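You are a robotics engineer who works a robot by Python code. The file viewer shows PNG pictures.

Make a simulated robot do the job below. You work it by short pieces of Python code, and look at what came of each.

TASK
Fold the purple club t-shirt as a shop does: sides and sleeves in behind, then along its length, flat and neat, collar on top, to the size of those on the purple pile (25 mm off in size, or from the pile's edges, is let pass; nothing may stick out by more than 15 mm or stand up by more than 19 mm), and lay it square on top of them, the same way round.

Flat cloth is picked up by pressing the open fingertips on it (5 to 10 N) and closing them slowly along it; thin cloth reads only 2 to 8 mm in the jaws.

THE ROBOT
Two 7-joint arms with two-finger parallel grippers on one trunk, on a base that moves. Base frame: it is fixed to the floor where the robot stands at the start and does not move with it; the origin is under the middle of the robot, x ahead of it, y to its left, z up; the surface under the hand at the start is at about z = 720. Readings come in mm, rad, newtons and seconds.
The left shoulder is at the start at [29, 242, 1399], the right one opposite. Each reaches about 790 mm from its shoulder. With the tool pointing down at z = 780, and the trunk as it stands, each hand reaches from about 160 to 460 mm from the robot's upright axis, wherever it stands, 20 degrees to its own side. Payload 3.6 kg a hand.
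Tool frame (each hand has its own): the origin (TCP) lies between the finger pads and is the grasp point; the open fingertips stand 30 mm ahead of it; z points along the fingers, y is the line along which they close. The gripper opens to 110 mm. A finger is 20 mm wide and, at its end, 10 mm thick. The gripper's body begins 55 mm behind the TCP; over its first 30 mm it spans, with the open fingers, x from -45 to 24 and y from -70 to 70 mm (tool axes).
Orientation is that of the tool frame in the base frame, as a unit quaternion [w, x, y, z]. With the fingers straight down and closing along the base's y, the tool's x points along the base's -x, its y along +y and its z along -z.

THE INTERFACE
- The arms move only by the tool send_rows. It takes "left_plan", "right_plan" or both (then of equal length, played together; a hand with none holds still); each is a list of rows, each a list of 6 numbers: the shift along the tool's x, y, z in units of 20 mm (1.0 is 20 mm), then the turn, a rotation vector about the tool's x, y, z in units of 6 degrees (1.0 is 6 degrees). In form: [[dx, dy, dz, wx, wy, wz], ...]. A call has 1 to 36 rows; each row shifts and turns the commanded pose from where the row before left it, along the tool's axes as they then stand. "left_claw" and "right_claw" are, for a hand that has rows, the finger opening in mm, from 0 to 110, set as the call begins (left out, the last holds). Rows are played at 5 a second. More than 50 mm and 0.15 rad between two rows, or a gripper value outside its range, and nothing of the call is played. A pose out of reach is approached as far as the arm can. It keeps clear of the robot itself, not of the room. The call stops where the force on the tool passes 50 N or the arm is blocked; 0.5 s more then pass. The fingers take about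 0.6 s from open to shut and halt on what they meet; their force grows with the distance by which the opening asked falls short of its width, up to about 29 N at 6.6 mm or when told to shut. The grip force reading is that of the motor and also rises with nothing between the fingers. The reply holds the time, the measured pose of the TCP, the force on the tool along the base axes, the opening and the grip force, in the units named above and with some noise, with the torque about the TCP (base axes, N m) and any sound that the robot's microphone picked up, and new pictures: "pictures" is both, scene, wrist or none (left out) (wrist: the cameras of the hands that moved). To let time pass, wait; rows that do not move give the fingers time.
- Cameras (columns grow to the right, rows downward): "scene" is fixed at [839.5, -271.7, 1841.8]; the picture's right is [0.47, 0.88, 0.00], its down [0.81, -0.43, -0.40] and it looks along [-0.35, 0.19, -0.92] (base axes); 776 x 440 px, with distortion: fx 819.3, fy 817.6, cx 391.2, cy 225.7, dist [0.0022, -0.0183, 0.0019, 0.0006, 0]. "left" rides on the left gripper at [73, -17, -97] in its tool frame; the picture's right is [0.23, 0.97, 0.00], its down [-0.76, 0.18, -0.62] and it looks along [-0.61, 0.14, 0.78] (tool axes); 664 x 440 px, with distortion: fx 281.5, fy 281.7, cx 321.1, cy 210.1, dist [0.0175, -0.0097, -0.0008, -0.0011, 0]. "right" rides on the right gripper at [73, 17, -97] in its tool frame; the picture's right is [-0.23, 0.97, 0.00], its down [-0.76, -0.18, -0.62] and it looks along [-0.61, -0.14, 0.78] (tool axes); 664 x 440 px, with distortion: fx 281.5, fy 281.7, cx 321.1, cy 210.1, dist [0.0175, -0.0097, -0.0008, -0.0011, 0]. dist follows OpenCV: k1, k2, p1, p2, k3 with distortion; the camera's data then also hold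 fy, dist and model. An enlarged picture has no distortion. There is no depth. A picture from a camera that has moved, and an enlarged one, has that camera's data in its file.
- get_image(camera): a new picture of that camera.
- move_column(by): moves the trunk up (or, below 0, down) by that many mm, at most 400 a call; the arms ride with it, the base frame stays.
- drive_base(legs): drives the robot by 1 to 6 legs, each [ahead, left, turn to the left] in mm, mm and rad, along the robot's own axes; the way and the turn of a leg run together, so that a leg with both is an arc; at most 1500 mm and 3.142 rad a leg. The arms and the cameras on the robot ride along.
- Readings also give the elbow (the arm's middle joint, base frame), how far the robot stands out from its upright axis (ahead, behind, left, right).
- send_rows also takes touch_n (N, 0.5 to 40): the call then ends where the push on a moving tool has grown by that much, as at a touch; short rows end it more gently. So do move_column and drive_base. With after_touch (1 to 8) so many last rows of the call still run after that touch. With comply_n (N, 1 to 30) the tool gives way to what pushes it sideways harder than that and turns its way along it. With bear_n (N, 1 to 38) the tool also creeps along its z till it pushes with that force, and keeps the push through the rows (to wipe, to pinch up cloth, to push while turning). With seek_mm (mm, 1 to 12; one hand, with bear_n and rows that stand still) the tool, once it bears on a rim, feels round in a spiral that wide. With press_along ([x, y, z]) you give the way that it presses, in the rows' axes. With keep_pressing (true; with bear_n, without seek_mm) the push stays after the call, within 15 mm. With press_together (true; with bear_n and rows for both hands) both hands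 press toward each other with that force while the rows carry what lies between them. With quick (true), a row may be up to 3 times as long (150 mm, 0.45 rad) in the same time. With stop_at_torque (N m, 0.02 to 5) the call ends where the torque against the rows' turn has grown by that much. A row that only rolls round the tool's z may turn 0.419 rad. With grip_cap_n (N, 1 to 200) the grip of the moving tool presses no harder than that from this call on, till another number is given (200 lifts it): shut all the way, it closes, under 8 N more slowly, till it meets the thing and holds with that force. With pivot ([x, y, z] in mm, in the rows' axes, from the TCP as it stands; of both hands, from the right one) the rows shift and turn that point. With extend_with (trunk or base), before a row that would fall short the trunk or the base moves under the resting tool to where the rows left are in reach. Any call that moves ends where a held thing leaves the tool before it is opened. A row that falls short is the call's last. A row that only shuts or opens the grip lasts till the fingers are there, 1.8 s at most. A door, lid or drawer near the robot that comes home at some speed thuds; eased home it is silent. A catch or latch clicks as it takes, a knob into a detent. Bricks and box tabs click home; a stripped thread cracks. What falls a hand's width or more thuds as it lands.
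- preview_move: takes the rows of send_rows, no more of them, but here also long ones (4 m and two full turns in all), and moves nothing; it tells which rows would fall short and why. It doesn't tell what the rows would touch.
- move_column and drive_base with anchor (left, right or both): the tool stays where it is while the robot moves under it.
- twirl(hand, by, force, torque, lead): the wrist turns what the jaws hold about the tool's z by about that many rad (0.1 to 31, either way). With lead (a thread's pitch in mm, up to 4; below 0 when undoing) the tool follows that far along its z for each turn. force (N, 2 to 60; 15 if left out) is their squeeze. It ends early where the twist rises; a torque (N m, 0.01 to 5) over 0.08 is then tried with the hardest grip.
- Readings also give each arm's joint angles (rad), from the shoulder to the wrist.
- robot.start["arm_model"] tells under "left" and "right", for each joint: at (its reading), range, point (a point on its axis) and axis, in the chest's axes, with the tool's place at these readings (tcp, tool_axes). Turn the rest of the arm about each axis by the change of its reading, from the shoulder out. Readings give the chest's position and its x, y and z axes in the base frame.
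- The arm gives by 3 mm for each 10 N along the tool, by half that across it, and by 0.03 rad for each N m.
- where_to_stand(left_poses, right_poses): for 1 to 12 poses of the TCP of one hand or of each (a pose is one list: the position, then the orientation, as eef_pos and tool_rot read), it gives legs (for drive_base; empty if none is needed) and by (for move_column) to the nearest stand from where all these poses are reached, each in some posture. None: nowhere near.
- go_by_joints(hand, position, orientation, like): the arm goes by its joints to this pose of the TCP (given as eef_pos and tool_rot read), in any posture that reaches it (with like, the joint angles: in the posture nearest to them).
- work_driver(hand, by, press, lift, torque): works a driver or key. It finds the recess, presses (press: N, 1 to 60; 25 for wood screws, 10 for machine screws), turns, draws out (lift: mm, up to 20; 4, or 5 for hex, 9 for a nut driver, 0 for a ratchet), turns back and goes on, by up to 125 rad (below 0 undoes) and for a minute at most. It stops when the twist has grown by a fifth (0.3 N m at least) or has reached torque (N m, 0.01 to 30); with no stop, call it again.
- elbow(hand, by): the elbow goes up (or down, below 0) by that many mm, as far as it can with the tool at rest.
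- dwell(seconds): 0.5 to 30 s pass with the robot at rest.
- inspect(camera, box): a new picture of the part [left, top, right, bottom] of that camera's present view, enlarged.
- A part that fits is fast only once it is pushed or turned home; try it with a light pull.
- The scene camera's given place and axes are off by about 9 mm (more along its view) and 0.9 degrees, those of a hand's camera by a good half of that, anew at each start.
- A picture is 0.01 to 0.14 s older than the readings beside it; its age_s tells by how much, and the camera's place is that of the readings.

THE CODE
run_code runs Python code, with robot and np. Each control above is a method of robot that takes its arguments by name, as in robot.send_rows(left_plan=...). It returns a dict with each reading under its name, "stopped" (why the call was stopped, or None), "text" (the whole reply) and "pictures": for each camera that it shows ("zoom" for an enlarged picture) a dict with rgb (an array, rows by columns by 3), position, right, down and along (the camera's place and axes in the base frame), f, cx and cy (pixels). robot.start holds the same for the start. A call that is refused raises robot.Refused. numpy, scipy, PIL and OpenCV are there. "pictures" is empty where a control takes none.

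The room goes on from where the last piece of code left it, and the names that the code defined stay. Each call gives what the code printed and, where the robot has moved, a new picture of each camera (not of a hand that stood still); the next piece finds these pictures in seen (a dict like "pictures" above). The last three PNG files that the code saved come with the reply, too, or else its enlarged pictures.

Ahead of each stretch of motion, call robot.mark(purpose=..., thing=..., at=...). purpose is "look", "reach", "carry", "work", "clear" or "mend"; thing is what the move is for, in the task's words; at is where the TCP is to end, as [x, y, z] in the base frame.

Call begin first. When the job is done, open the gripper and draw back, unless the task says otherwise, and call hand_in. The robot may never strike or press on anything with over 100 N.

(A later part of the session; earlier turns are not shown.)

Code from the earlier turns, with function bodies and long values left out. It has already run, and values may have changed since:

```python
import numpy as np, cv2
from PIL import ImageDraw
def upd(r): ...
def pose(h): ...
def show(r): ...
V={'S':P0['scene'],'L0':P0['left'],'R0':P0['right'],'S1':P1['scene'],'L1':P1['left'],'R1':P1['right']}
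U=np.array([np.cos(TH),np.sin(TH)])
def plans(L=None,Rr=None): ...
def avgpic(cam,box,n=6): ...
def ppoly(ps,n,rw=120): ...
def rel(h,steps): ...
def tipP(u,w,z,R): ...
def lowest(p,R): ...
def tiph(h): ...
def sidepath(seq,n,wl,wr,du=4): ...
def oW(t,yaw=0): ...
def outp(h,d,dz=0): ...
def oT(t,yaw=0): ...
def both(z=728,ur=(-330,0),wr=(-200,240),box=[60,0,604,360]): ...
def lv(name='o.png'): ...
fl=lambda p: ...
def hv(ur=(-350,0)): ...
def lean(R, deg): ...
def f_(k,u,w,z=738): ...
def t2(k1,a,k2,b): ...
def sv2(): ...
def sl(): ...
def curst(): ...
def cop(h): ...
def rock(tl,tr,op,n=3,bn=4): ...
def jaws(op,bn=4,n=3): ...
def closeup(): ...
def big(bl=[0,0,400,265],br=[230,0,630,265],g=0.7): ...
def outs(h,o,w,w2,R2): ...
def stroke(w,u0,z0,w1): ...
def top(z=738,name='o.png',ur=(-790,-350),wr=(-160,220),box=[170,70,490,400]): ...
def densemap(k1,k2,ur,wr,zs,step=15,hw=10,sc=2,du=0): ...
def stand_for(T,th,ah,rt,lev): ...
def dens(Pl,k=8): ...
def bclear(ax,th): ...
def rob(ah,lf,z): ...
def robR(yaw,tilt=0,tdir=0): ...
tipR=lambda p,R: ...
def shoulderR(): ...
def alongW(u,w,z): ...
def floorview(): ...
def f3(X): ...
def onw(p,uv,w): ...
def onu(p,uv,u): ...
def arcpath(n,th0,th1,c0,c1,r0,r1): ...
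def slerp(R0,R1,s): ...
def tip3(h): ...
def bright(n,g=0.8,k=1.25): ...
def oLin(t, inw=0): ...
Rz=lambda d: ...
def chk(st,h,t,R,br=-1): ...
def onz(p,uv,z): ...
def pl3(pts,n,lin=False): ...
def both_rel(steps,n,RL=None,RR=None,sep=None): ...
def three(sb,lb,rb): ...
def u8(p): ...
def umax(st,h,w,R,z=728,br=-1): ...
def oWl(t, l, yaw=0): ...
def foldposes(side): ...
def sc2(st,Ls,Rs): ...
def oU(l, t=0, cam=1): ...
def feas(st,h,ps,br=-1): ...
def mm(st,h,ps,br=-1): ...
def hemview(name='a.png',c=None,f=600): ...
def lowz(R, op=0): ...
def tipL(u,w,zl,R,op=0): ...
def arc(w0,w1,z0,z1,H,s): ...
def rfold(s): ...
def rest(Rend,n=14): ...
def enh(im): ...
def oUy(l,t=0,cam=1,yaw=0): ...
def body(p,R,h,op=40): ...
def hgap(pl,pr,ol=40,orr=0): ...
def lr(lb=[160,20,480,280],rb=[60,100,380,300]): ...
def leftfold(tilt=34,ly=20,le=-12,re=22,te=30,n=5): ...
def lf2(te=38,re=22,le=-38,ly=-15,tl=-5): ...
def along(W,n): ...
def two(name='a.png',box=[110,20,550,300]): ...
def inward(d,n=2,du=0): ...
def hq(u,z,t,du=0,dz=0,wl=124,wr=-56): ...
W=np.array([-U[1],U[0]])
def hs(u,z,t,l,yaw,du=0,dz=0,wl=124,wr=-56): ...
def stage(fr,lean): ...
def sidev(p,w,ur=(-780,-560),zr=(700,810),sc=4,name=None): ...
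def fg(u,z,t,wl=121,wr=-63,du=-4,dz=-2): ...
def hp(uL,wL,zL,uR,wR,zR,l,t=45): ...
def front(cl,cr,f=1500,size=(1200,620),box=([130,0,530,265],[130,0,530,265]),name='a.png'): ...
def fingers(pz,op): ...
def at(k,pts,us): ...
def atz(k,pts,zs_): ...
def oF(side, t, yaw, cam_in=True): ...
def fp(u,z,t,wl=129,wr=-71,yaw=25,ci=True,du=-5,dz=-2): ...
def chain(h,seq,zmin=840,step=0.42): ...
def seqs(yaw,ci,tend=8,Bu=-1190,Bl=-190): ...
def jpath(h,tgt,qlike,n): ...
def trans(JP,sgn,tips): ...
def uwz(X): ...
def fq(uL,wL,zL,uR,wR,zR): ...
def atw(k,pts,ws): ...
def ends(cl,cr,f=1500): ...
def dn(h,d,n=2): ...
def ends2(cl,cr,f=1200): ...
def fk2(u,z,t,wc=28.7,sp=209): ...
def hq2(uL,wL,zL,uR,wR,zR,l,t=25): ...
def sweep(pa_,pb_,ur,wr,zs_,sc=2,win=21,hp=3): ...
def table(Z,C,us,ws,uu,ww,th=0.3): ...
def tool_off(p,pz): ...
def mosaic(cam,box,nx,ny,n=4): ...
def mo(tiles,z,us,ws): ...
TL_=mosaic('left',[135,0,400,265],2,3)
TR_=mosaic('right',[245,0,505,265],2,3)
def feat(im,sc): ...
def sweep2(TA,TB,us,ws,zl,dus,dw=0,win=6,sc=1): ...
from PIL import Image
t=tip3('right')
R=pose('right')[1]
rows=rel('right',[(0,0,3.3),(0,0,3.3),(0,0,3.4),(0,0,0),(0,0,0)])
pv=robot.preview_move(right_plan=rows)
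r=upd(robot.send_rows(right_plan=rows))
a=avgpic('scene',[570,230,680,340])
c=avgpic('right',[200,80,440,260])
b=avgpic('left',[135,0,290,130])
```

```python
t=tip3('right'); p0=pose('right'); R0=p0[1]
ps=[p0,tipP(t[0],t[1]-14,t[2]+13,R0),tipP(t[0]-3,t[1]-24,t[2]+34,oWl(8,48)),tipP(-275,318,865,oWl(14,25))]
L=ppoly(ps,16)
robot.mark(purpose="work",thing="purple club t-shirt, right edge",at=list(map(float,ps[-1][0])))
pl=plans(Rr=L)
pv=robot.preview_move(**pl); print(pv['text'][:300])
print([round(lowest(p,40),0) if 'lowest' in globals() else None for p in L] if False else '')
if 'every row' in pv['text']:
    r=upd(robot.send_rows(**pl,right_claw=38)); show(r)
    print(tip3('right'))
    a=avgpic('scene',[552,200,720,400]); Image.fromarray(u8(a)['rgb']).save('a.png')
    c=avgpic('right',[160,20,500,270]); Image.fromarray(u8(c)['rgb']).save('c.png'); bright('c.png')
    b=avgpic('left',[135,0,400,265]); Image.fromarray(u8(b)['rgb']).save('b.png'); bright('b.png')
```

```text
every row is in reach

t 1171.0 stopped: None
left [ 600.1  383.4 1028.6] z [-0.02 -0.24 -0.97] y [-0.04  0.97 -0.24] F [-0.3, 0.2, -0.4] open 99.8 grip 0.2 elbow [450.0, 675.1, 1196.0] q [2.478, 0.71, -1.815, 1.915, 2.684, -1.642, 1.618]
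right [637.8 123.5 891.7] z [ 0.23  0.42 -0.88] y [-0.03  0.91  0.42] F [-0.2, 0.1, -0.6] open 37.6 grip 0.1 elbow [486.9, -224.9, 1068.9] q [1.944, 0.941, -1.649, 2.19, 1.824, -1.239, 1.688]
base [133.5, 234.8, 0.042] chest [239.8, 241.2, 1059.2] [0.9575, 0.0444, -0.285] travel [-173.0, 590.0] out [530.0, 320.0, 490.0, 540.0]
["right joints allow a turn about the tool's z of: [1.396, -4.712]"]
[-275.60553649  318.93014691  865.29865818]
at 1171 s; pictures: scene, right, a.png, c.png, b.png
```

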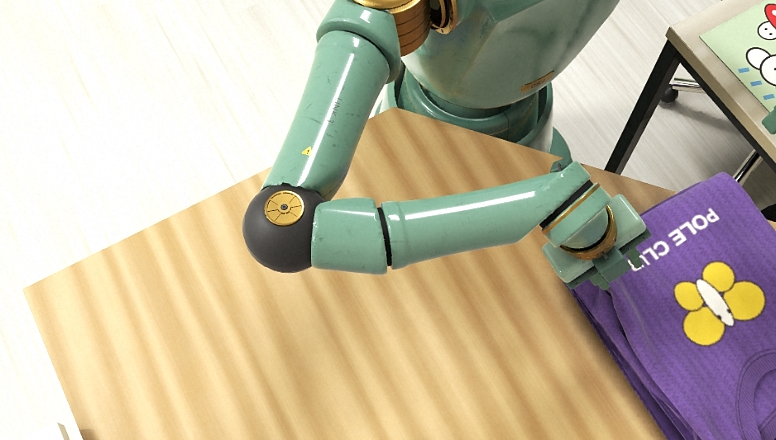

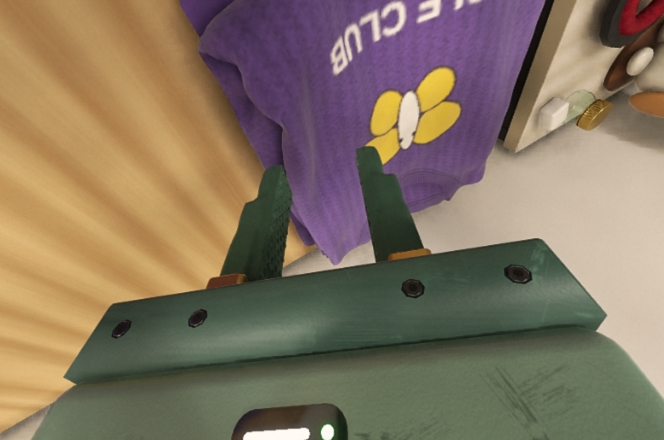

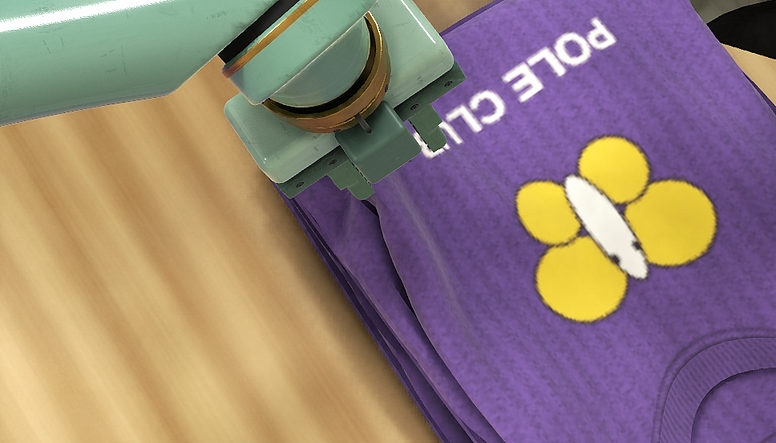

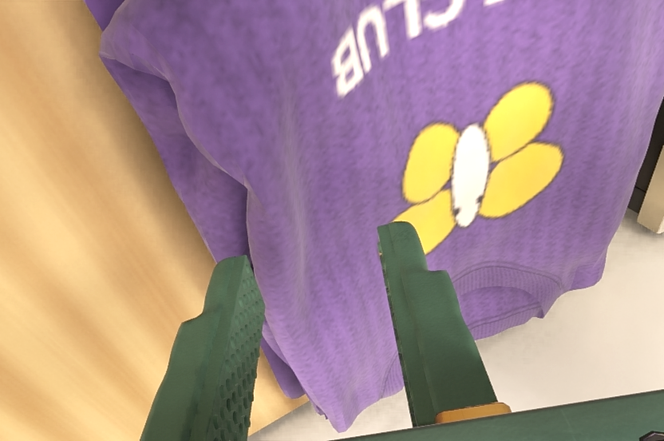

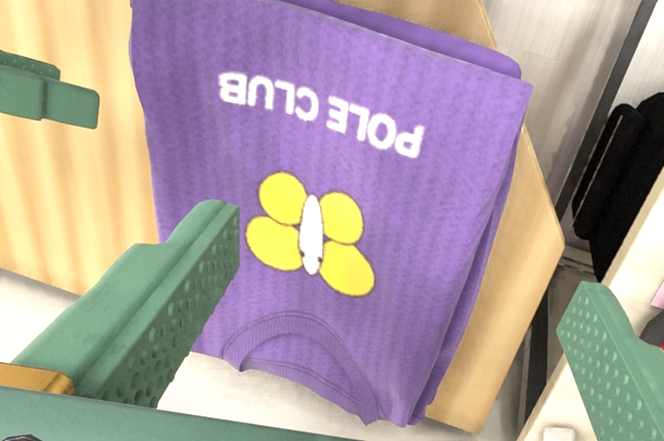

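```python
TR2=mosaic('right',[180,10,420,270],2,2)
TL2=mosaic('left',[130,0,400,265],2,2)
TS2=mosaic('scene',[555,200,720,420],2,2)
us=np.arange(20,-380,-1.); ws=np.arange(620,260,-1.)
ims=[]
for TT_ in (TL2,TR2,TS2):
    im,ok=mo(TT_,795.,us,ws); im=np.clip((np.clip(im,0,255)/255)**0.7*255,0,255).astype(np.uint8)
    I=Image.fromarray(im).resize((360*2,400*2),Image.BICUBIC); D=ImageDraw.Draw(I,'RGBA')
    for x in range(-350,20,50): D.line([(0,(20-x)*2),(I.width,(20-x)*2)],fill=(0,255,255,60)); D.text((2,(20-x)*2),str(x),fill=(255,255,0,255))
    for y in range(275,620,25): D.line([((620-y)*2,0),((620-y)*2,I.height)],fill=(0,255,255,60 if y%50==0 else 25)); D.text(((620-y)*2,2),str(y),fill=(255,255,0,255))
    ims.append(np.array(I))
Image.fromarray(np.hstack(ims)).save('a.png')
```

```text
at 1171 s; pictures: none, as the robot has not moved
```

View a.png

```text
The path a.png is not an absolute path, it should start with `/`. Maybe you meant /a.png?
```

```python
Image.fromarray(np.hstack(ims)).save('b.png')
us=np.arange(0,-370,-1.); ws=np.arange(600,270,-1.)
Z,N,Dd=sweep2(TL2,TR2,us,ws,np.arange(760,822),range(0,14),win=7)
table(Z,N,us,ws,range(-20,-360,-20),[580,560,520,480,440,400,380,370,360,350,340,330,320,310,300],0.3)
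table(Dd,N,us,ws,range(-20,-360,-60),[580,560,520,480,440,400,380,370,360,350,340,330,320,310,300],0.3)
```

```text
580  560  520  480  440  400  380  370  360  350  340  330  320  310  300
  -20    .  763  781  780    .  813  760  761  778  777  788  786    .    .    .
  -40    .  760  768  781  817    .  778  778  778  789  789    .    .    .    .
  -60    .    .  780  790    .    .    .  799  777  777  779    .    .    .    .
  -80    .    .  786  775  781    .  764  797  767  768    .    .    .    .    .
 -100    .    .  794  777  802    .  773  764    .    .    .    .    .    .    .
 -120    .    .  790  778  773    .  773  785    .    .    .    .    .    .    .
 -140    .    .  776  778  773    .  761  760    .    .    .    .    .    .    .
 -160    .    .  775  779  774    .  773  760    .    .    .    .    .  786  786
 -180    .    .  770  776  776  804  764  760    .    .  819  810  788  814  816
 -200    .    .  766  784  777  778  774  762  762  762  819  764  778  791  808
 -220    .    .  761  788  778  782  779  777  777  777  766  766  765  792  812
 -240    .    .  760  788  780  783  782  781  768  768  768  818  798  787    .
 -260    .    .    .  789  780  770  784  803  781  815  770  819  811  791  800
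 -280    .    .    .  796  780  788  785  786  816  768  767  769  769  770  802
 -300    .    .    .    .  778  775  786  788  789  781  767  767  768  786  771
 -320    .    .    .    .    .    .  819    .  779  780  781  781  798    .    .
 -340    .    .    .    .    .    .    .    .    .    .    .    .    .    .    .
       580  560  520  480  440  400  380  370  360  350  340  330  320  310  300
  -20    .    0   13   13    .    9    9    6   12   12    0    4    .    .    .
  -80    .    .   13   12    5    .   10    0    0    3    .    .    .    .    .
 -140    .    .    5   11   12    .    0    0    .    .    .    .    .    .    .
 -200    .    .    2    9   10   10   13    1    5    5   11    3    4    0    7
 -260    .    .    .    8    9   10   10   13   10   13    4   12    4    3    0
 -320    .    .    .    .    .    .   13    .   13   13    7    7    9    .    .
at 1171 s; pictures: none, as the robot has not moved
```

```python
for im,n in zip(ims,'abc'): Image.fromarray(im).save(n+'.png')
import os; print(os.getcwd())
```

```text
/workdir/runs/start0
at 1171 s; pictures: a.png, b.png, c.png
```

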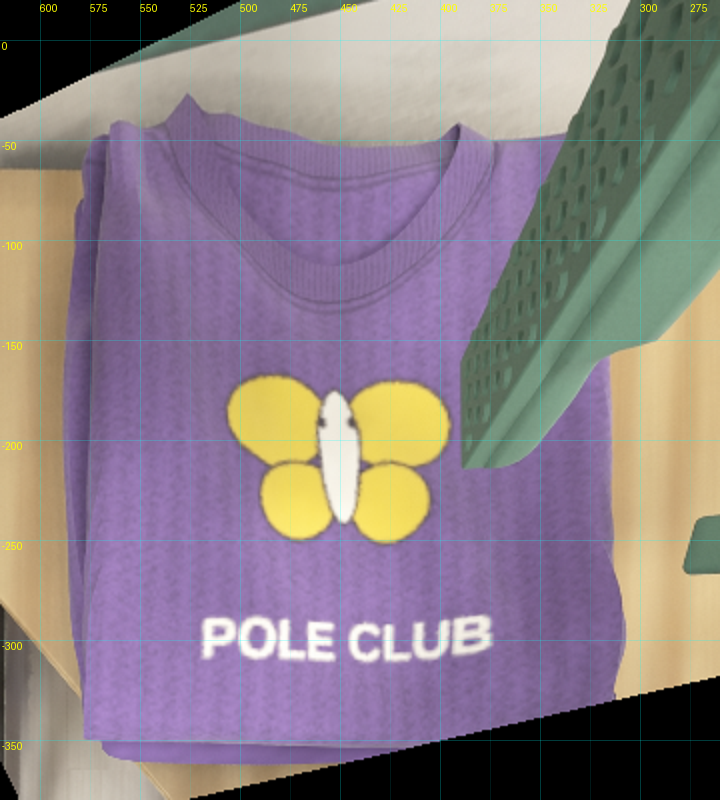

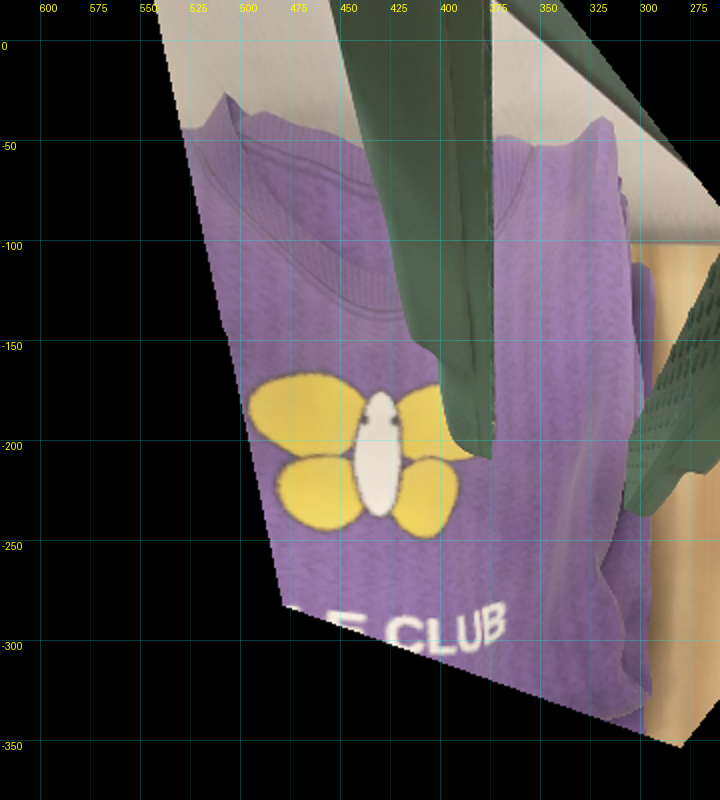

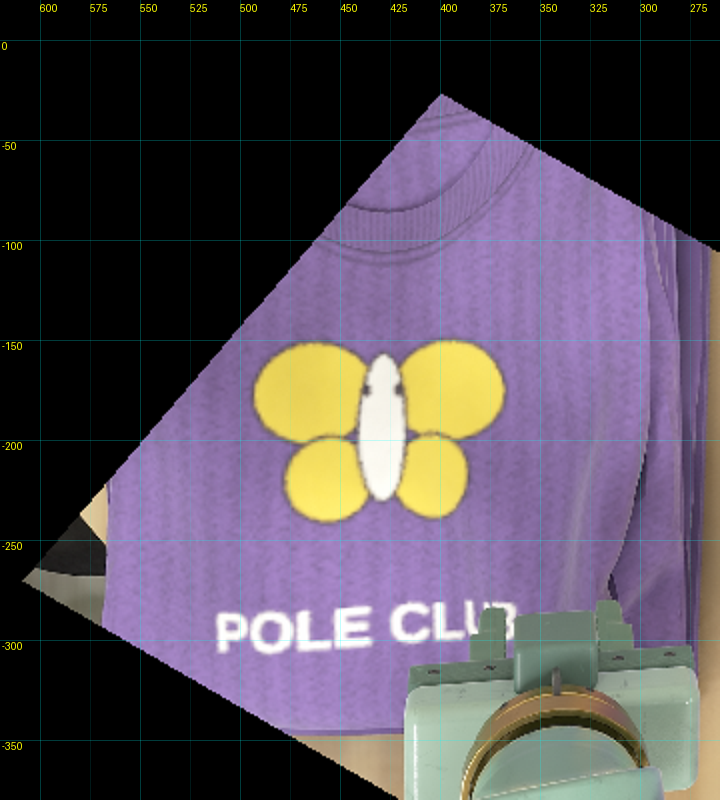

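```python
def topv(TT_,z,ur=(-380,20),wr=(260,620),sc=2,g=0.7):
    us=np.arange(ur[1],ur[0],-1/sc); ws=np.arange(wr[1],wr[0],-1/sc)
    im,ok=mo(TT_,float(z),us,ws); im=np.clip((np.clip(im,0,255)/255)**g*255,0,255).astype(np.uint8)
    I=Image.fromarray(im); D=ImageDraw.Draw(I,'RGBA')
    for x in range(int(np.ceil(ur[0]/50)*50),ur[1],50): D.line([(0,(ur[1]-x)*sc),(I.width,(ur[1]-x)*sc)],fill=(0,255,255,60)); D.text((2,(ur[1]-x)*sc),str(x),fill=(255,255,0,255))
    for y in range(int(np.ceil(wr[0]/25)*25),wr[1],25): D.line([((wr[1]-y)*sc,0),((wr[1]-y)*sc,I.height)],fill=(0,255,255,60 if y%50==0 else 25)); D.text(((wr[1]-y)*sc,2),str(y),fill=(255,255,0,255))
    return np.array(I)
k=dict(ur=(-380,-60),wr=(260,420),sc=2.4)
Image.fromarray(np.hstack([topv(TL_,795,**k),topv(TL2,795,**k)])).save('a.png')
Image.fromarray(np.hstack([topv([V['sB']],795,**k),topv(TS2,795,**k)])).save('b.png')
Image.fromarray(np.hstack([topv(TR_,795,**k),topv(TR2,795,**k)])).save('c.png')
for n,p in (('TL',TL2[0]),('TR_',TR_[0]),('TR2',TR2[0]),('S',TS2[0])): print(n,uwz(np.array(p['position'])))
```

```text
TL [[-376.00518687  577.07945766 1124.60243157]]
TR_ [[-375.13690789  305.93365568 1132.90455323]]
TR2 [[-380.81790486  290.31144864  969.91123329]]
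S [[ -99.30238729 -101.94930634 1836.91352378]]
at 1171 s; pictures: a.png, b.png, c.png
```

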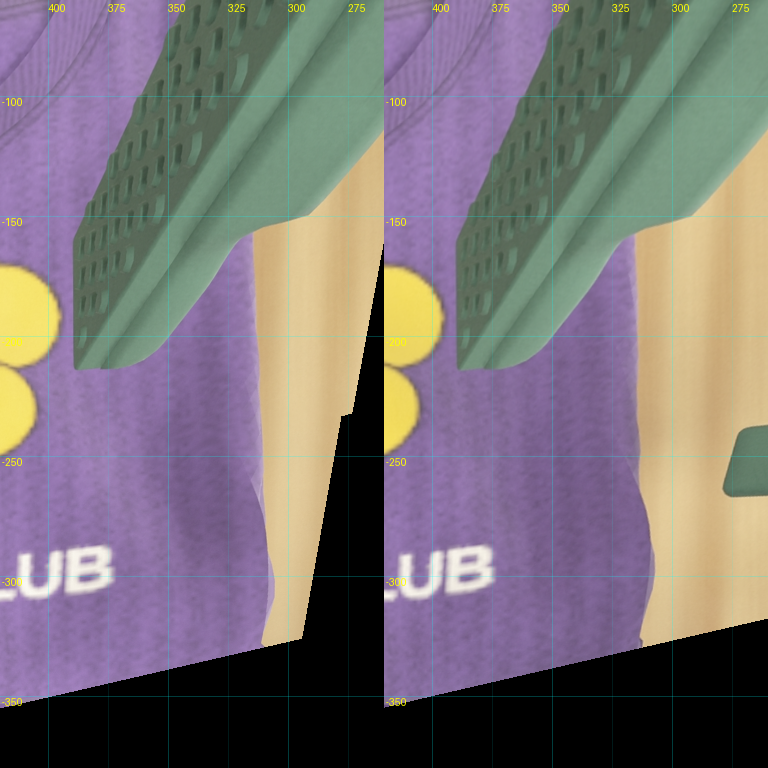

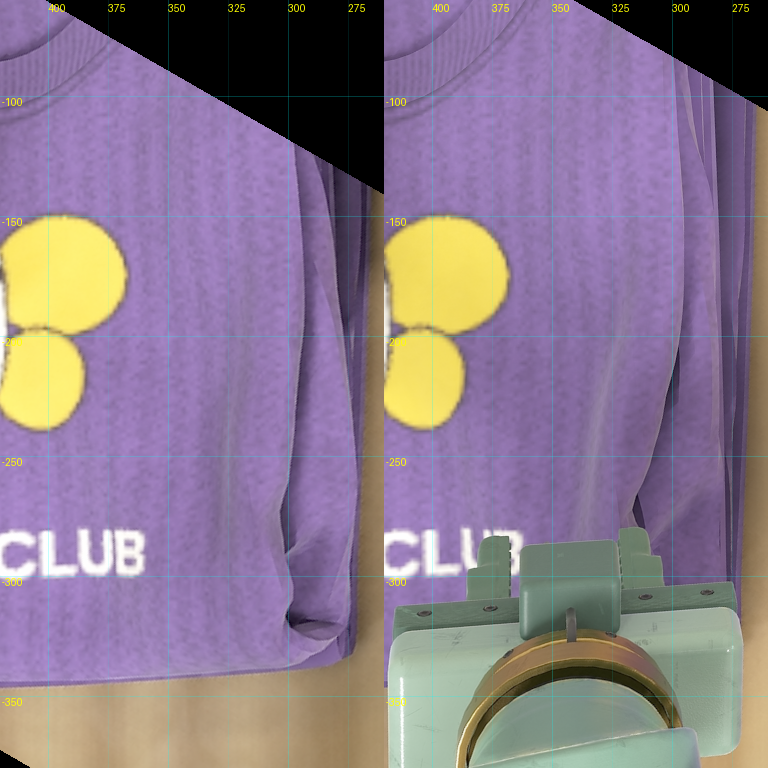

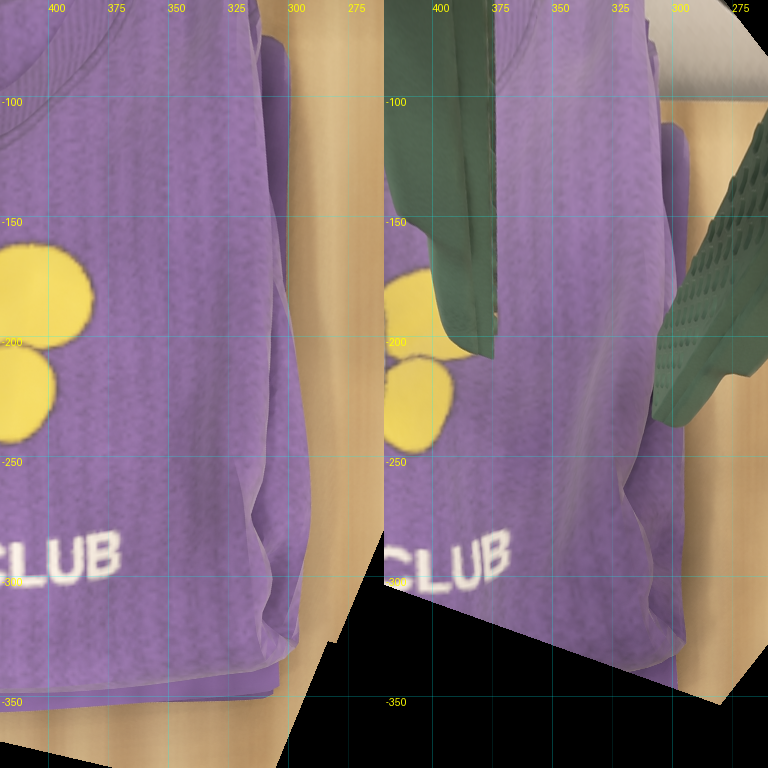

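```python
p0=pose('right'); Rp=oWl(10,14)
ps=[p0,tipP(-276,338,835,oWl(11,17)),tipP(-276,337,816,Rp),tipP(-276,331,798,Rp),tipP(-276,326,784,Rp)]
L=ppoly(ps,16)
robot.mark(purpose="work",thing="purple club t-shirt, right edge smoothed flat",at=list(map(float,ps[-1][0])))
pl=plans(Rr=L+[L[-1]]*2)
pv=robot.preview_move(**pl); print(pv['text'][:300])
print(fingers(L[-1],20))
if 'every row' in pv['text']:
    r=upd(robot.send_rows(**pl,right_claw=0)); show(r)
    print(tip3('right'))
    c=avgpic('right',[160,20,500,270]); Image.fromarray(u8(c)['rgb']).save('c.png'); bright('c.png')
    b=avgpic('left',[135,0,400,265]); Image.fromarray(u8(b)['rgb']).save('b.png'); bright('b.png')
```

```text
every row is in reach
[[-266.0, 316.0, 783.0], [-286.0, 317.0, 780.0], [-266.0, 335.0, 788.0], [-286.0, 336.0, 785.0]]
t 1174.6 stopped: None
left [ 600.   383.2 1028.7] z [-0.02 -0.24 -0.97] y [-0.04  0.97 -0.24] F [-0.2, 0.2, -0.4] open 99.8 grip 0.0 elbow [450.0, 675.1, 1196.0] q [2.478, 0.71, -1.815, 1.915, 2.684, -1.642, 1.618]
right [639.3 135.2 813.6] z [ 0.16  0.25 -0.95] y [-0.04  0.97  0.25] F [0.1, 0.2, 0.0] open 0.0 grip 10.2 elbow [523.0, -184.0, 1047.9] q [1.857, 0.766, -1.768, 2.08, 1.719, -1.318, 1.758]
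base [133.5, 234.8, 0.042] chest [239.7, 241.0, 1059.2] [0.9575, 0.0444, -0.2849] travel [-173.0, 590.0] out [530.0, 320.0, 490.0, 500.0]
["right joints allow a turn about the tool's z of: [1.222, -4.712]"]
[-275.87659595  325.70516358  784.96458045]
at 1175 s; pictures: scene, right, c.png, b.png
```

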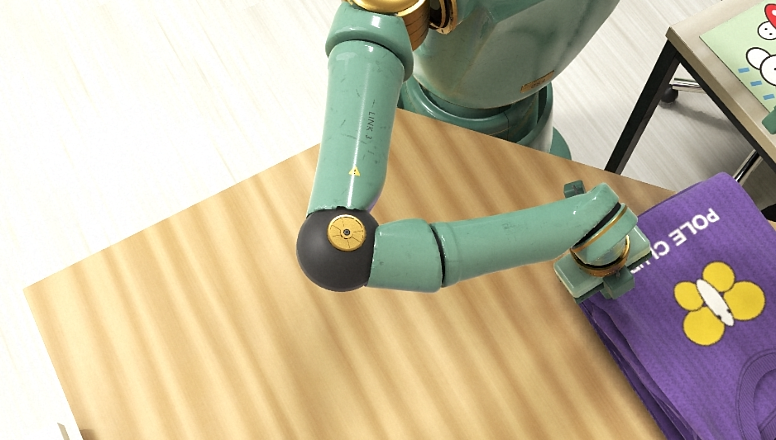

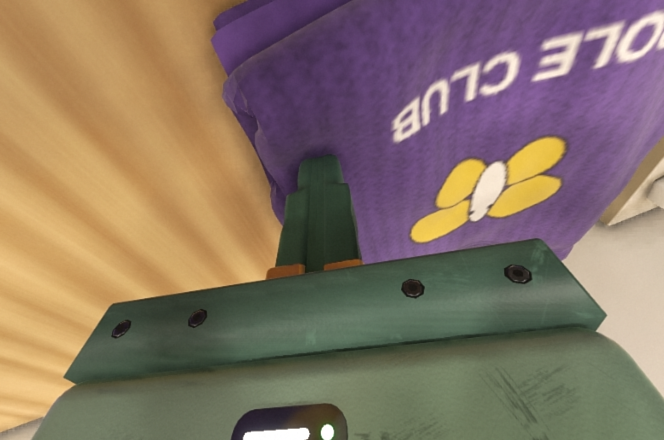

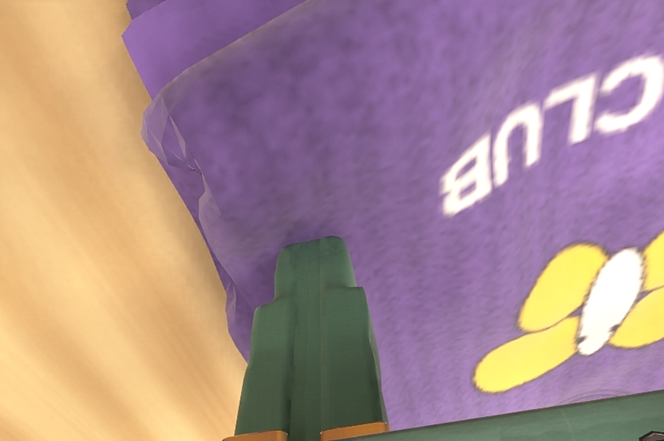

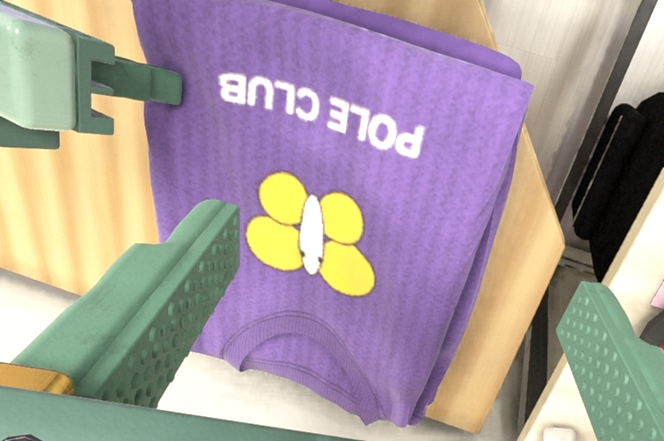

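```python
rows=rel('right',[(0,-1,-2.5)]*3+[(0,0,-2)]*5)
r=upd(robot.send_rows(right_plan=rows,touch_n=5)); show(r); print(tip3('right'))
c=avgpic('right',[160,20,500,270]); Image.fromarray(u8(c)['rgb']).save('c.png'); bright('c.png')
```

```text
t 1176.5 stopped: stopped in row 7 (right hand): the force on the tool changed by as much as was asked; the commanded pose now lies on the row's line, as far along as the tool got
left [ 599.8  383.2 1028.6] z [-0.02 -0.24 -0.97] y [-0.04  0.97 -0.24] F [-0.3, 0.0, -0.5] open 99.8 grip 0.0 elbow [450.0, 675.1, 1196.0] q [2.478, 0.71, -1.815, 1.915, 2.684, -1.642, 1.618]
right [640.  132.1 804. ] z [ 0.16  0.25 -0.95] y [-0.04  0.97  0.25] F [-0.3, 0.4, 2.6] open 0.0 grip 10.2 elbow [521.0, -186.0, 1042.0] q [1.833, 0.773, -1.773, 2.073, 1.693, -1.304, 1.745]
base [133.5, 234.8, 0.042] chest [239.5, 241.0, 1059.2] [0.9576, 0.0444, -0.2847] travel [-173.0, 591.0] out [530.0, 320.0, 490.0, 500.0]
["right joints allow a turn about the tool's z of: [1.222, -4.712]", "stopped in row 7 (right hand): the force on the tool changed by as much as was asked; the commanded pose now lies on the row's line, as far along as the tool got"]
[-275.30482717  322.58517324  775.36728095]
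at 1177 s; pictures: scene, right, c.png
```

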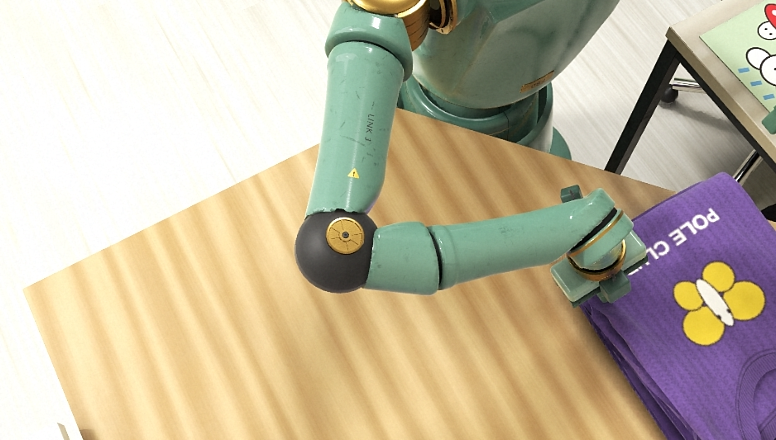

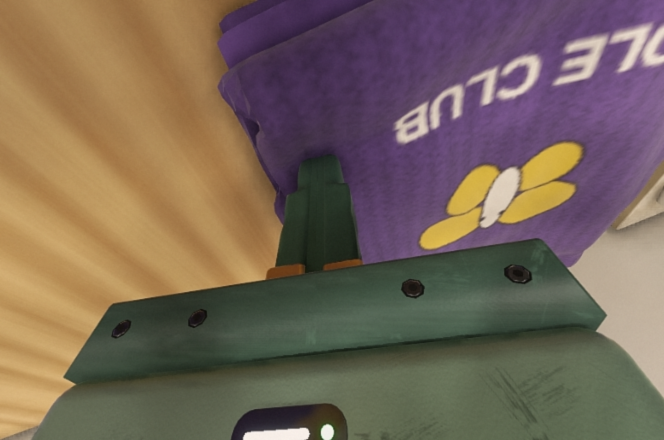

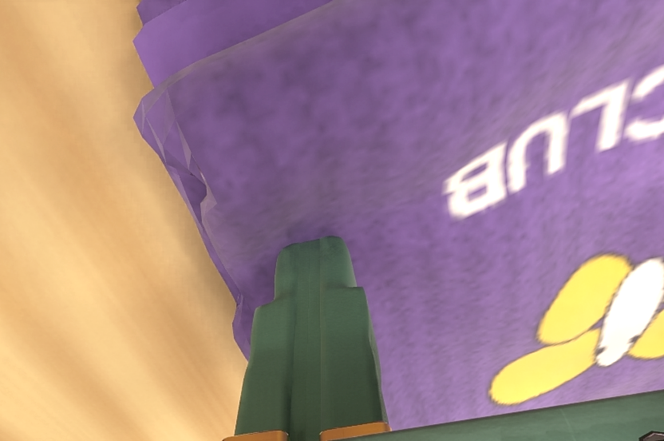

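```python
t=tip3('right'); p0=pose('right')
PK=tipP(-305,320,1000,oWl(-2,14))
robot.mark(purpose="clear",thing="purple club t-shirt",at=list(map(float,PK[0])))
ps=[p0,tipP(t[0],t[1],t[2]+25,p0[1]),tipP(t[0]-2,t[1],t[2]+62,p0[1])]
r=upd(robot.send_rows(right_plan=rel('right',[(0,0,2),(0,0,4),(0,0,6),(0,0,8),(0,0,10),(0,0,14),(-2,0,18)])))
L=ppoly([pose('right'),PK],10); pl=plans(Rr=L); pv=robot.preview_move(**pl); print(pv['text'][:200])
r=upd(robot.send_rows(**pl,right_claw=100)); show(r)
def meas():
    TLm=mosaic('left',[135,0,400,265],2,2); TRm=mosaic('right',[245,0,505,265],2,2)
    return TLm,TRm
TL3,TR3=meas(); TS3=mosaic('scene',[555,200,720,420],2,2)
us=np.arange(0,-370,-1.); ws=np.arange(600,270,-1.)
Z,N,Dd=sweep2(TL3,TR3,us,ws,np.arange(760,822),range(2,14),win=7)
table(Z,N,us,ws,range(-40,-360,-20),[580,570,560,550,540,520,480,440,400,380,370,360,350,340,330,320,310,300],0.3)
k=dict(ur=(-380,-60),wr=(260,420),sc=2.4)
Image.fromarray(np.hstack([topv(TL_,795,**k),topv(TL3,795,**k)])).save('a.png')
Image.fromarray(np.hstack([topv([V['sB']],795,**k),topv(TS3,795,**k)])).save('b.png')
Image.fromarray(np.hstack([topv(TR_,795,**k),topv(TR3,795,**k)])).save('c.png')
```

```text
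every row is in reach
t 1180.8 stopped: None
left [ 600.1  383.3 1028.5] z [-0.02 -0.24 -0.97] y [-0.04  0.97 -0.24] F [-0.1, 0.0, -0.4] open 99.8 grip 0.0 elbow [450.0, 675.1, 1196.0] q [2.478, 0.71, -1.815, 1.915, 2.684, -1.642, 1.618]
right [ 616.7  128.7 1028.7] z [-0.05  0.24 -0.97] y [-0.04  0.97  0.24] F [0.3, -0.1, -0.7] open 100.3 grip 0.1 elbow [502.1, -175.0, 1169.1] q [2.344, 0.728, -1.655, 1.892, 2.67, -1.777, 1.724]
base [133.5, 234.8, 0.042] chest [239.9, 241.0, 1059.1] [0.9575, 0.0444, -0.2851] travel [-173.0, 591.0] out [540.0, 320.0, 490.0, 490.0]
["right joints allow a turn about the tool's z of: [1.745, -5.411]"]
       580  570  560  550  540  520  480  440  400  380  370  360  350  340  330  320  310  300
  -40    .    .    .    .  771  789  784  774  777  784  779  779  779  781  782    .    .    .
  -60    .    .    .    .    .  789  782  774  777  778  778  779  779  781    .    .    .    .
  -80    .    .    .    .    .  786  779  771  776  777  778  779  764    .    .    .    .    .
 -100    .    .    .    .    .    .  780  773  777  778  779    .    .    .    .    .    .    .
 -120    .    .    .    .    .    .  780  775  777  778  778    .    .    .    .    .    .    .
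 -140  790  818    .    .    .    .  781  776  777  761  760    .    .    .    .    .    .    .
 -160  792  791  789  804    .    .  782  777  776  777  761    .    .    .    .    .  787  787
 -180  792  816  788  803  804    .  793  779  777  776  761    .    .    .  815  789  788  817
 -200  816  816  801  802  804  766  786  780  780  776  761  760  760  780  790  790  817  816
 -220  814  815  800  800  802  803  792  781  784  781  779  778  778  779  768  791  792  777
 -240  814  814  799  799  800  802  793  782  785  784  821  778  777  795  805  806  819  779
 -260  813  814  799  798  799  801  794  783  783  785  821  808  778  779  768  789  818  777
 -280  805  798  798  798  798  800  795  783  780  784  783  781  781  782  785  786  771  811
 -300  800  800  799  798  798  799  796  782  779  781  783  784  784  784  786  787  786  811
 -320  810  800  799  798  798  797  794  785  781  785  787  788  788  788  789  771    .    .
 -340    .  803  780  762  811  795  792  786  783  768  760    .    .    .    .    .    .    .
at 1181 s; pictures: scene, right, a.png, b.png, c.png
```

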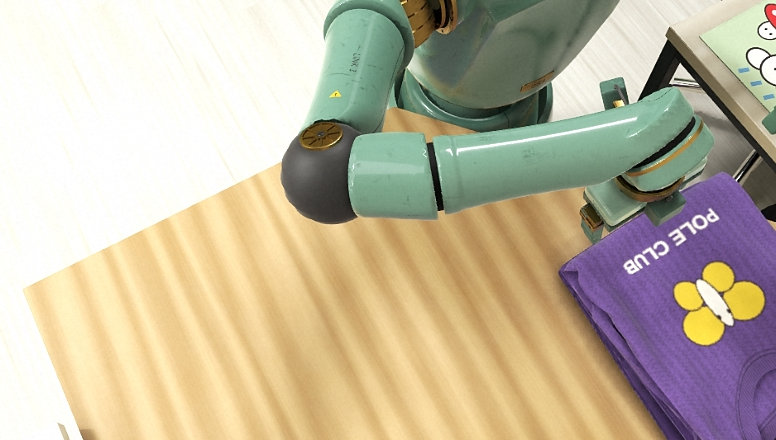

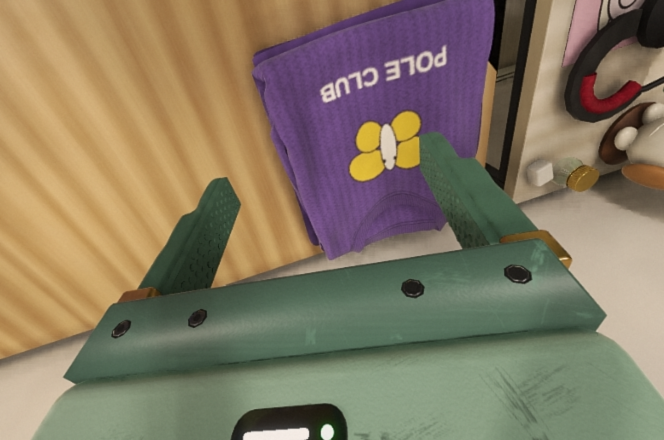

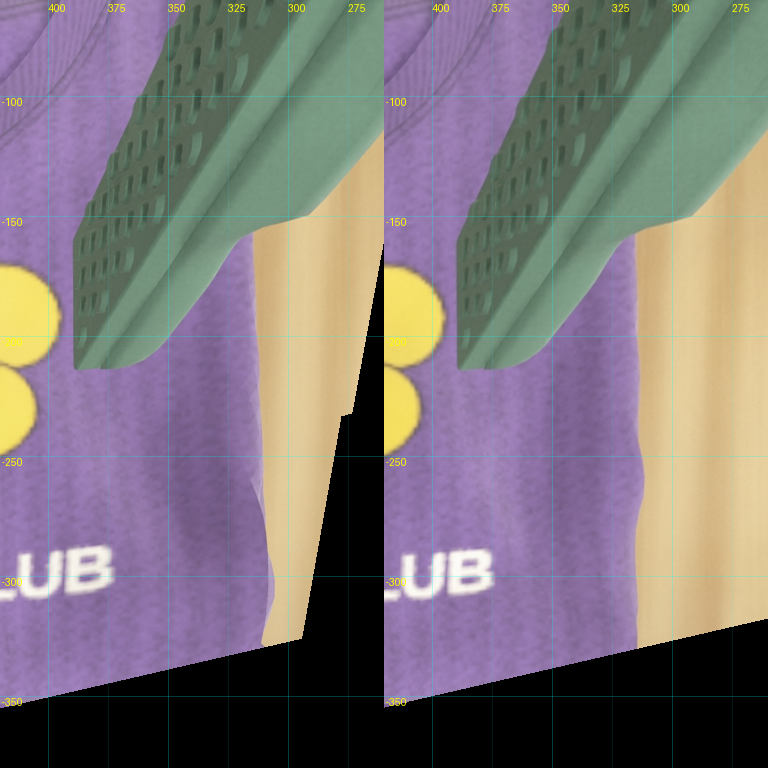

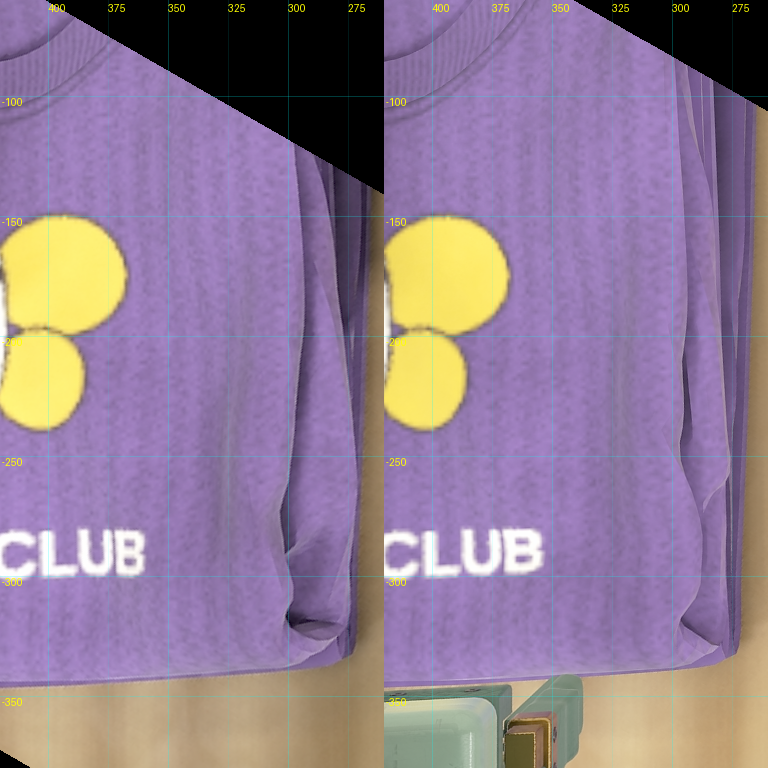

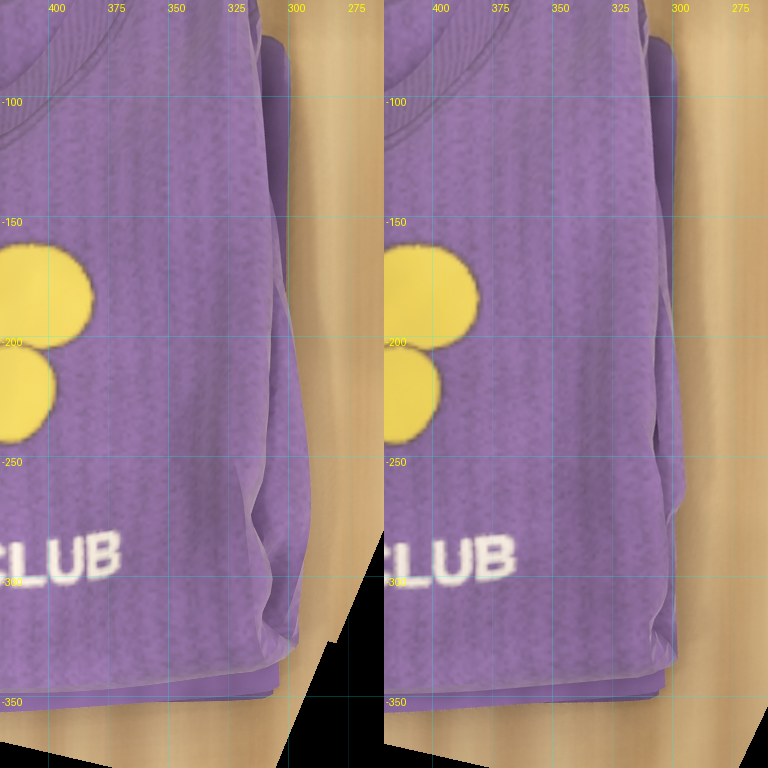

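```python
def volume(TA,TB,us,ws,zl,dus,win=4,step=3):
    f=lambda a:cv2.GaussianBlur(a,(0,0),win); vol=[]; oks=[]
    for z in zl:
        ia,oa=mo(TA,float(z),us,ws); ib,ob=mo(TB,float(z),us,ws); a=feat(ia,1); b0=feat(ib,1)
        pa=(ia[...,2]>ia[...,1]*1.15)|((ia[...,0]>150)&(ia[...,1]>140)&(us[:,None]<-130)&(ws[None,:]>360)&(ws[None,:]<540)&(us[:,None]>-320))
        pb=(ib[...,2]>ib[...,1]*1.15)|((ib[...,0]>150)&(ib[...,1]>140)&(us[:,None]<-130)&(ws[None,:]>360)&(ws[None,:]<540)&(us[:,None]>-320))
        oa=cv2.erode((oa&pa).astype(np.uint8),np.ones((5,5),np.uint8)).astype(np.float32); ob=cv2.erode((ob&pb).astype(np.uint8),np.ones((5,5),np.uint8)).astype(np.float32)
        ns=[]
        for d in dus:
            b=np.roll(b0,d,0); m=oa*np.roll(ob,d,0)
            n=f(a*b*m)/np.sqrt(f(a*a*m)*f(b*b*m)+1e-9); n=n*np.clip(f(m)*1.5,0,1)*m
            ns.append(n[::step,::step])
        vol.append(ns)
    return np.array(vol)  # z,d,u,w
def sgm(Cst,lam=0.03,tr=0.6):
    nz=Cst.shape[0]; Pn=np.minimum(lam*np.abs(np.arange(nz)[:,None]-np.arange(nz)[None,:])**1.4,tr*4).astype(np.float32)
    S=np.zeros_like(Cst)
    for ax in (1,2):
        for rev in (0,1):
            Cc=np.moveaxis(Cst,ax,1); Cc=Cc[:,::-1] if rev else Cc
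            Lr=np.zeros_like(Cc); Lr[:,0]=Cc[:,0]
            for i in range(1,Cc.shape[1]):
                pr=Lr[:,i-1]; m=(pr[None,:,:]+Pn[:,:,None]).min(1); Lr[:,i]=Cc[:,i]+m-pr.min(0)
            Lr=Lr[:,::-1] if rev else Lr
            S+=np.moveaxis(Lr,1,ax)
    return S
def hmap(TA,TB,name='a.png',dus=range(3,13)):
    us=np.arange(-5,-365,-1.); ws=np.arange(600,285,-1.); zl=np.arange(760,820)
    vol=volume(TA,TB,us,ws,zl,list(dus))
    # smooth choice of du: best by large-window vote
    sc_=np.array([cv2.GaussianBlur(np.clip(vol[:,k].max(0),0,1)**2,(0,0),12) for k in range(vol.shape[1])]); kb=sc_.argmax(0)
    wgt=np.abs(np.arange(vol.shape[1])[:,None,None]-kb[None])<=1
    v=np.where(wgt[None],vol,-1).max(1).astype(np.float32)
    S=sgm(1-v); zi=S.argmin(0); Zm=zl[zi].astype(float); Nm=np.take_along_axis(v,zi[None],0)[0]
    col=cv2.applyColorMap(np.clip((Zm-768)/(812-768)*255,0,255).astype(np.uint8),cv2.COLORMAP_JET)[...,::-1].copy(); col[Nm<0.2]=0
    I=Image.fromarray(col).resize((col.shape[1]*6,col.shape[0]*6),Image.NEAREST); D=ImageDraw.Draw(I,'RGBA')
    for x in range(-350,0,50): D.line([(0,(-5-x)*2),(I.width,(-5-x)*2)],fill=(255,255,255,60)); D.text((2,(-5-x)*2),str(x),fill=(255,255,255,255))
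    for y in range(300,600,50): D.line([((600-y)*2,0),((600-y)*2,I.height)],fill=(255,255,255,60)); D.text(((600-y)*2,2),str(y),fill=(255,255,255,255))
    I.save(name); return Zm,Nm,us[::3],ws[::3],kb
Zm,Nm,u3,w3,kb=hmap(TL3,TR3)
table(Zm,Nm,u3,w3,range(-40,-360,-20),[575,570,560,550,540,530,520,500,480,440,400,380,360,350,340,330,320,310],0.2)
print(np.percentile(Zm[Nm>0.3],[5,25,50,75,90,95,99]))
Image.fromarray(topv(TL3,795)).save('b.png'); Image.fromarray(topv(TR3,795)).save('c.png')
```

```text
575  570  560  550  540  530  520  500  480  440  400  380  360  350  340  330  320  310
  -40    .    .    .    .    .  767  791  786  784  774  775  780  779  779  781    .    .    .
  -60    .    .    .    .    .    .  790  786  782  774  777  778  779  779    .    .    .    .
  -80    .    .    .    .    .    .    .  785  779  771  776  777  780  765    .    .    .    .
 -100    .    .    .    .    .    .    .  786  779  773  778  778    .    .    .    .    .    .
 -120    .    .    .    .    .    .    .  785  780  775  778  778    .    .    .    .    .    .
 -140  764  765    .    .    .    .    .    .  781  776  777  779    .    .    .    .    .    .
 -160  791  790  790  803    .    .    .    .  775  777  769  776    .    .    .    .    .    .
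 -180  793  799  802  803  805    .    .    .  792    .  778    .    .    .    .    .  789    .
 -200  792  801  801  802  804  804  765    .  784  781  779  776  761  760  780  789  790  775
 -220  788  798  799  800  802  804  803  797  790  782    .  781  778  777  780  786  791  776
 -240  788  799  799  799  801  802  803  799  791  782  785  784  778  777  780  786  792  780
 -260  788  800  800  798  798  800  801  800  794  783  783  786  779  778  781  787  789  774
 -280  797  799  799  798  798  799  800  800  796  783  780  784  782  781  782  785  786  770
 -300  799  800  799  798  798  798  799  799  793  783  779  779  784  783  784  786  787  784
 -320  799  799  799  798  798  797  797  798  794  785  781  785  788  789  788  789  789  784
 -340    .    .    .  797  794  794  794  793  791  786  783  784    .    .    .    .    .    .
[766. 777. 782. 791. 799. 801. 804.]
at 1181 s; pictures: a.png, b.png, c.png
```

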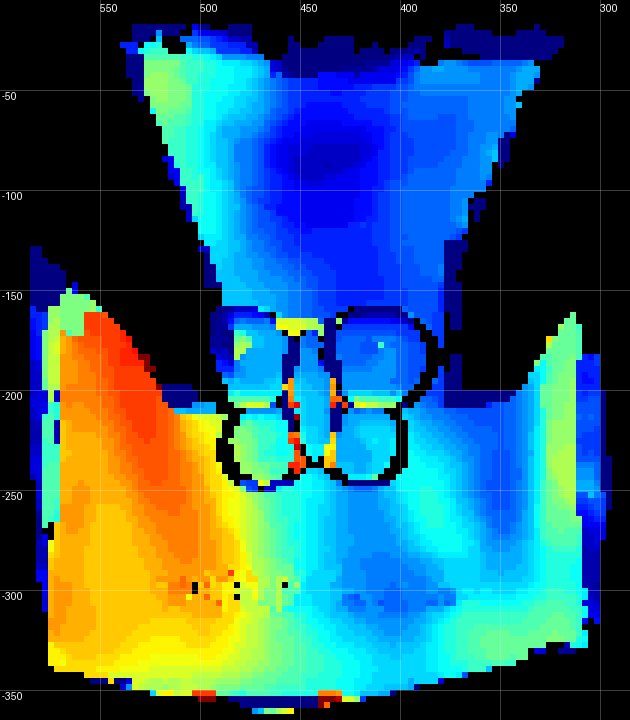

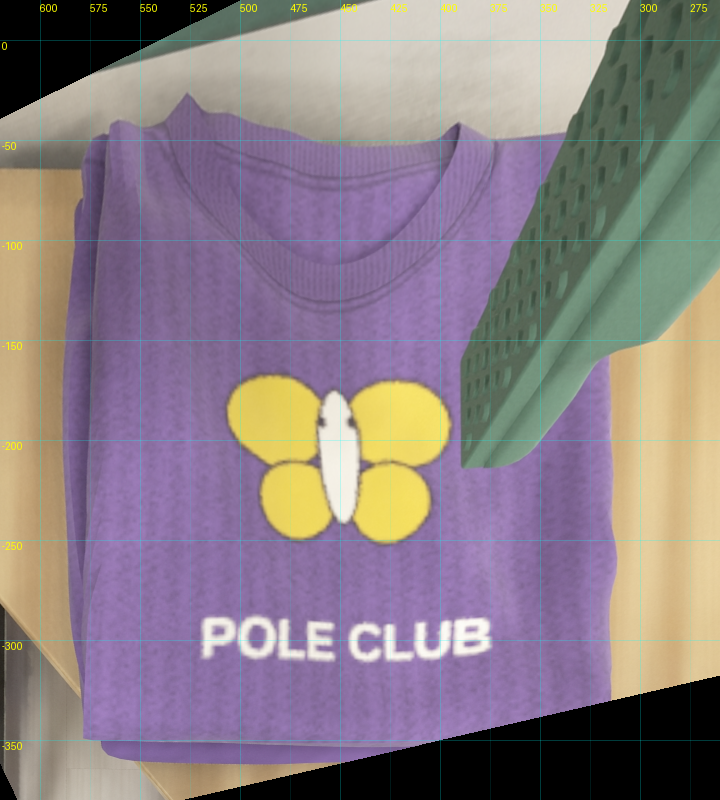

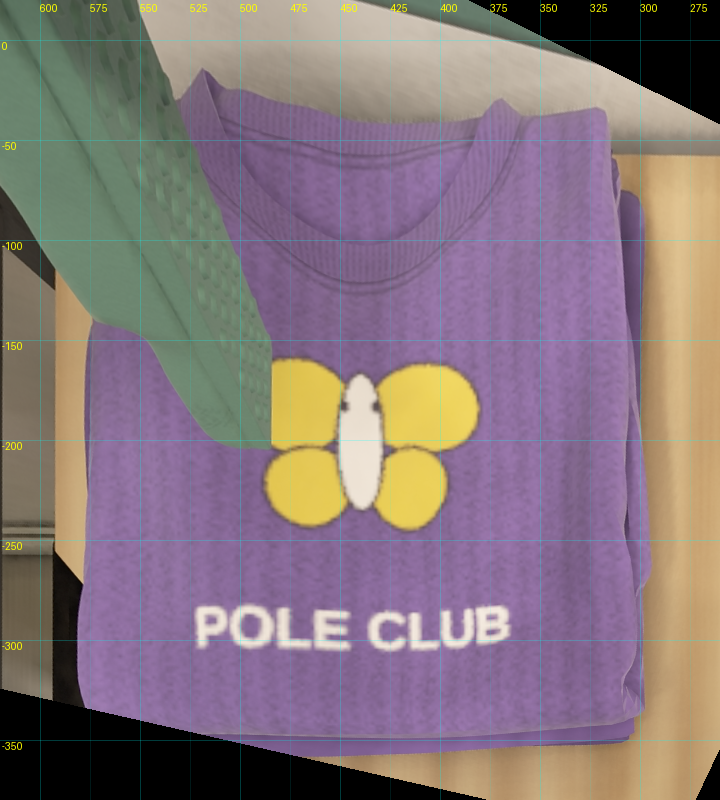

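```python
for yaw in (-90,90):
    Ry=oWl(0,0,yaw); print(yaw,'x',(Ry[:2,0]@U[:2]).round(2),(Ry[:2,0]@W[:2]).round(2))
    ps=[pose('left'),tipP(-240,560,870,Ry),tipP(-238,548,775,Ry)]
    L=ppoly(ps,30); pv=robot.preview_move(**plans(L=L)); print(pv['text'][:400]); print(fingers(L[-1],90))
```

```text
-90 x -0.0 1.0
every row is in reach
[[-283.0, 538.0, 775.0], [-283.0, 558.0, 775.0], [-193.0, 538.0, 775.0], [-193.0, 558.0, 775.0]]
90 x -0.0 -1.0
every row is in reach
[[-193.0, 558.0, 775.0], [-193.0, 538.0, 775.0], [-283.0, 558.0, 775.0], [-283.0, 538.0, 775.0]]
at 1181 s; pictures: scene
```

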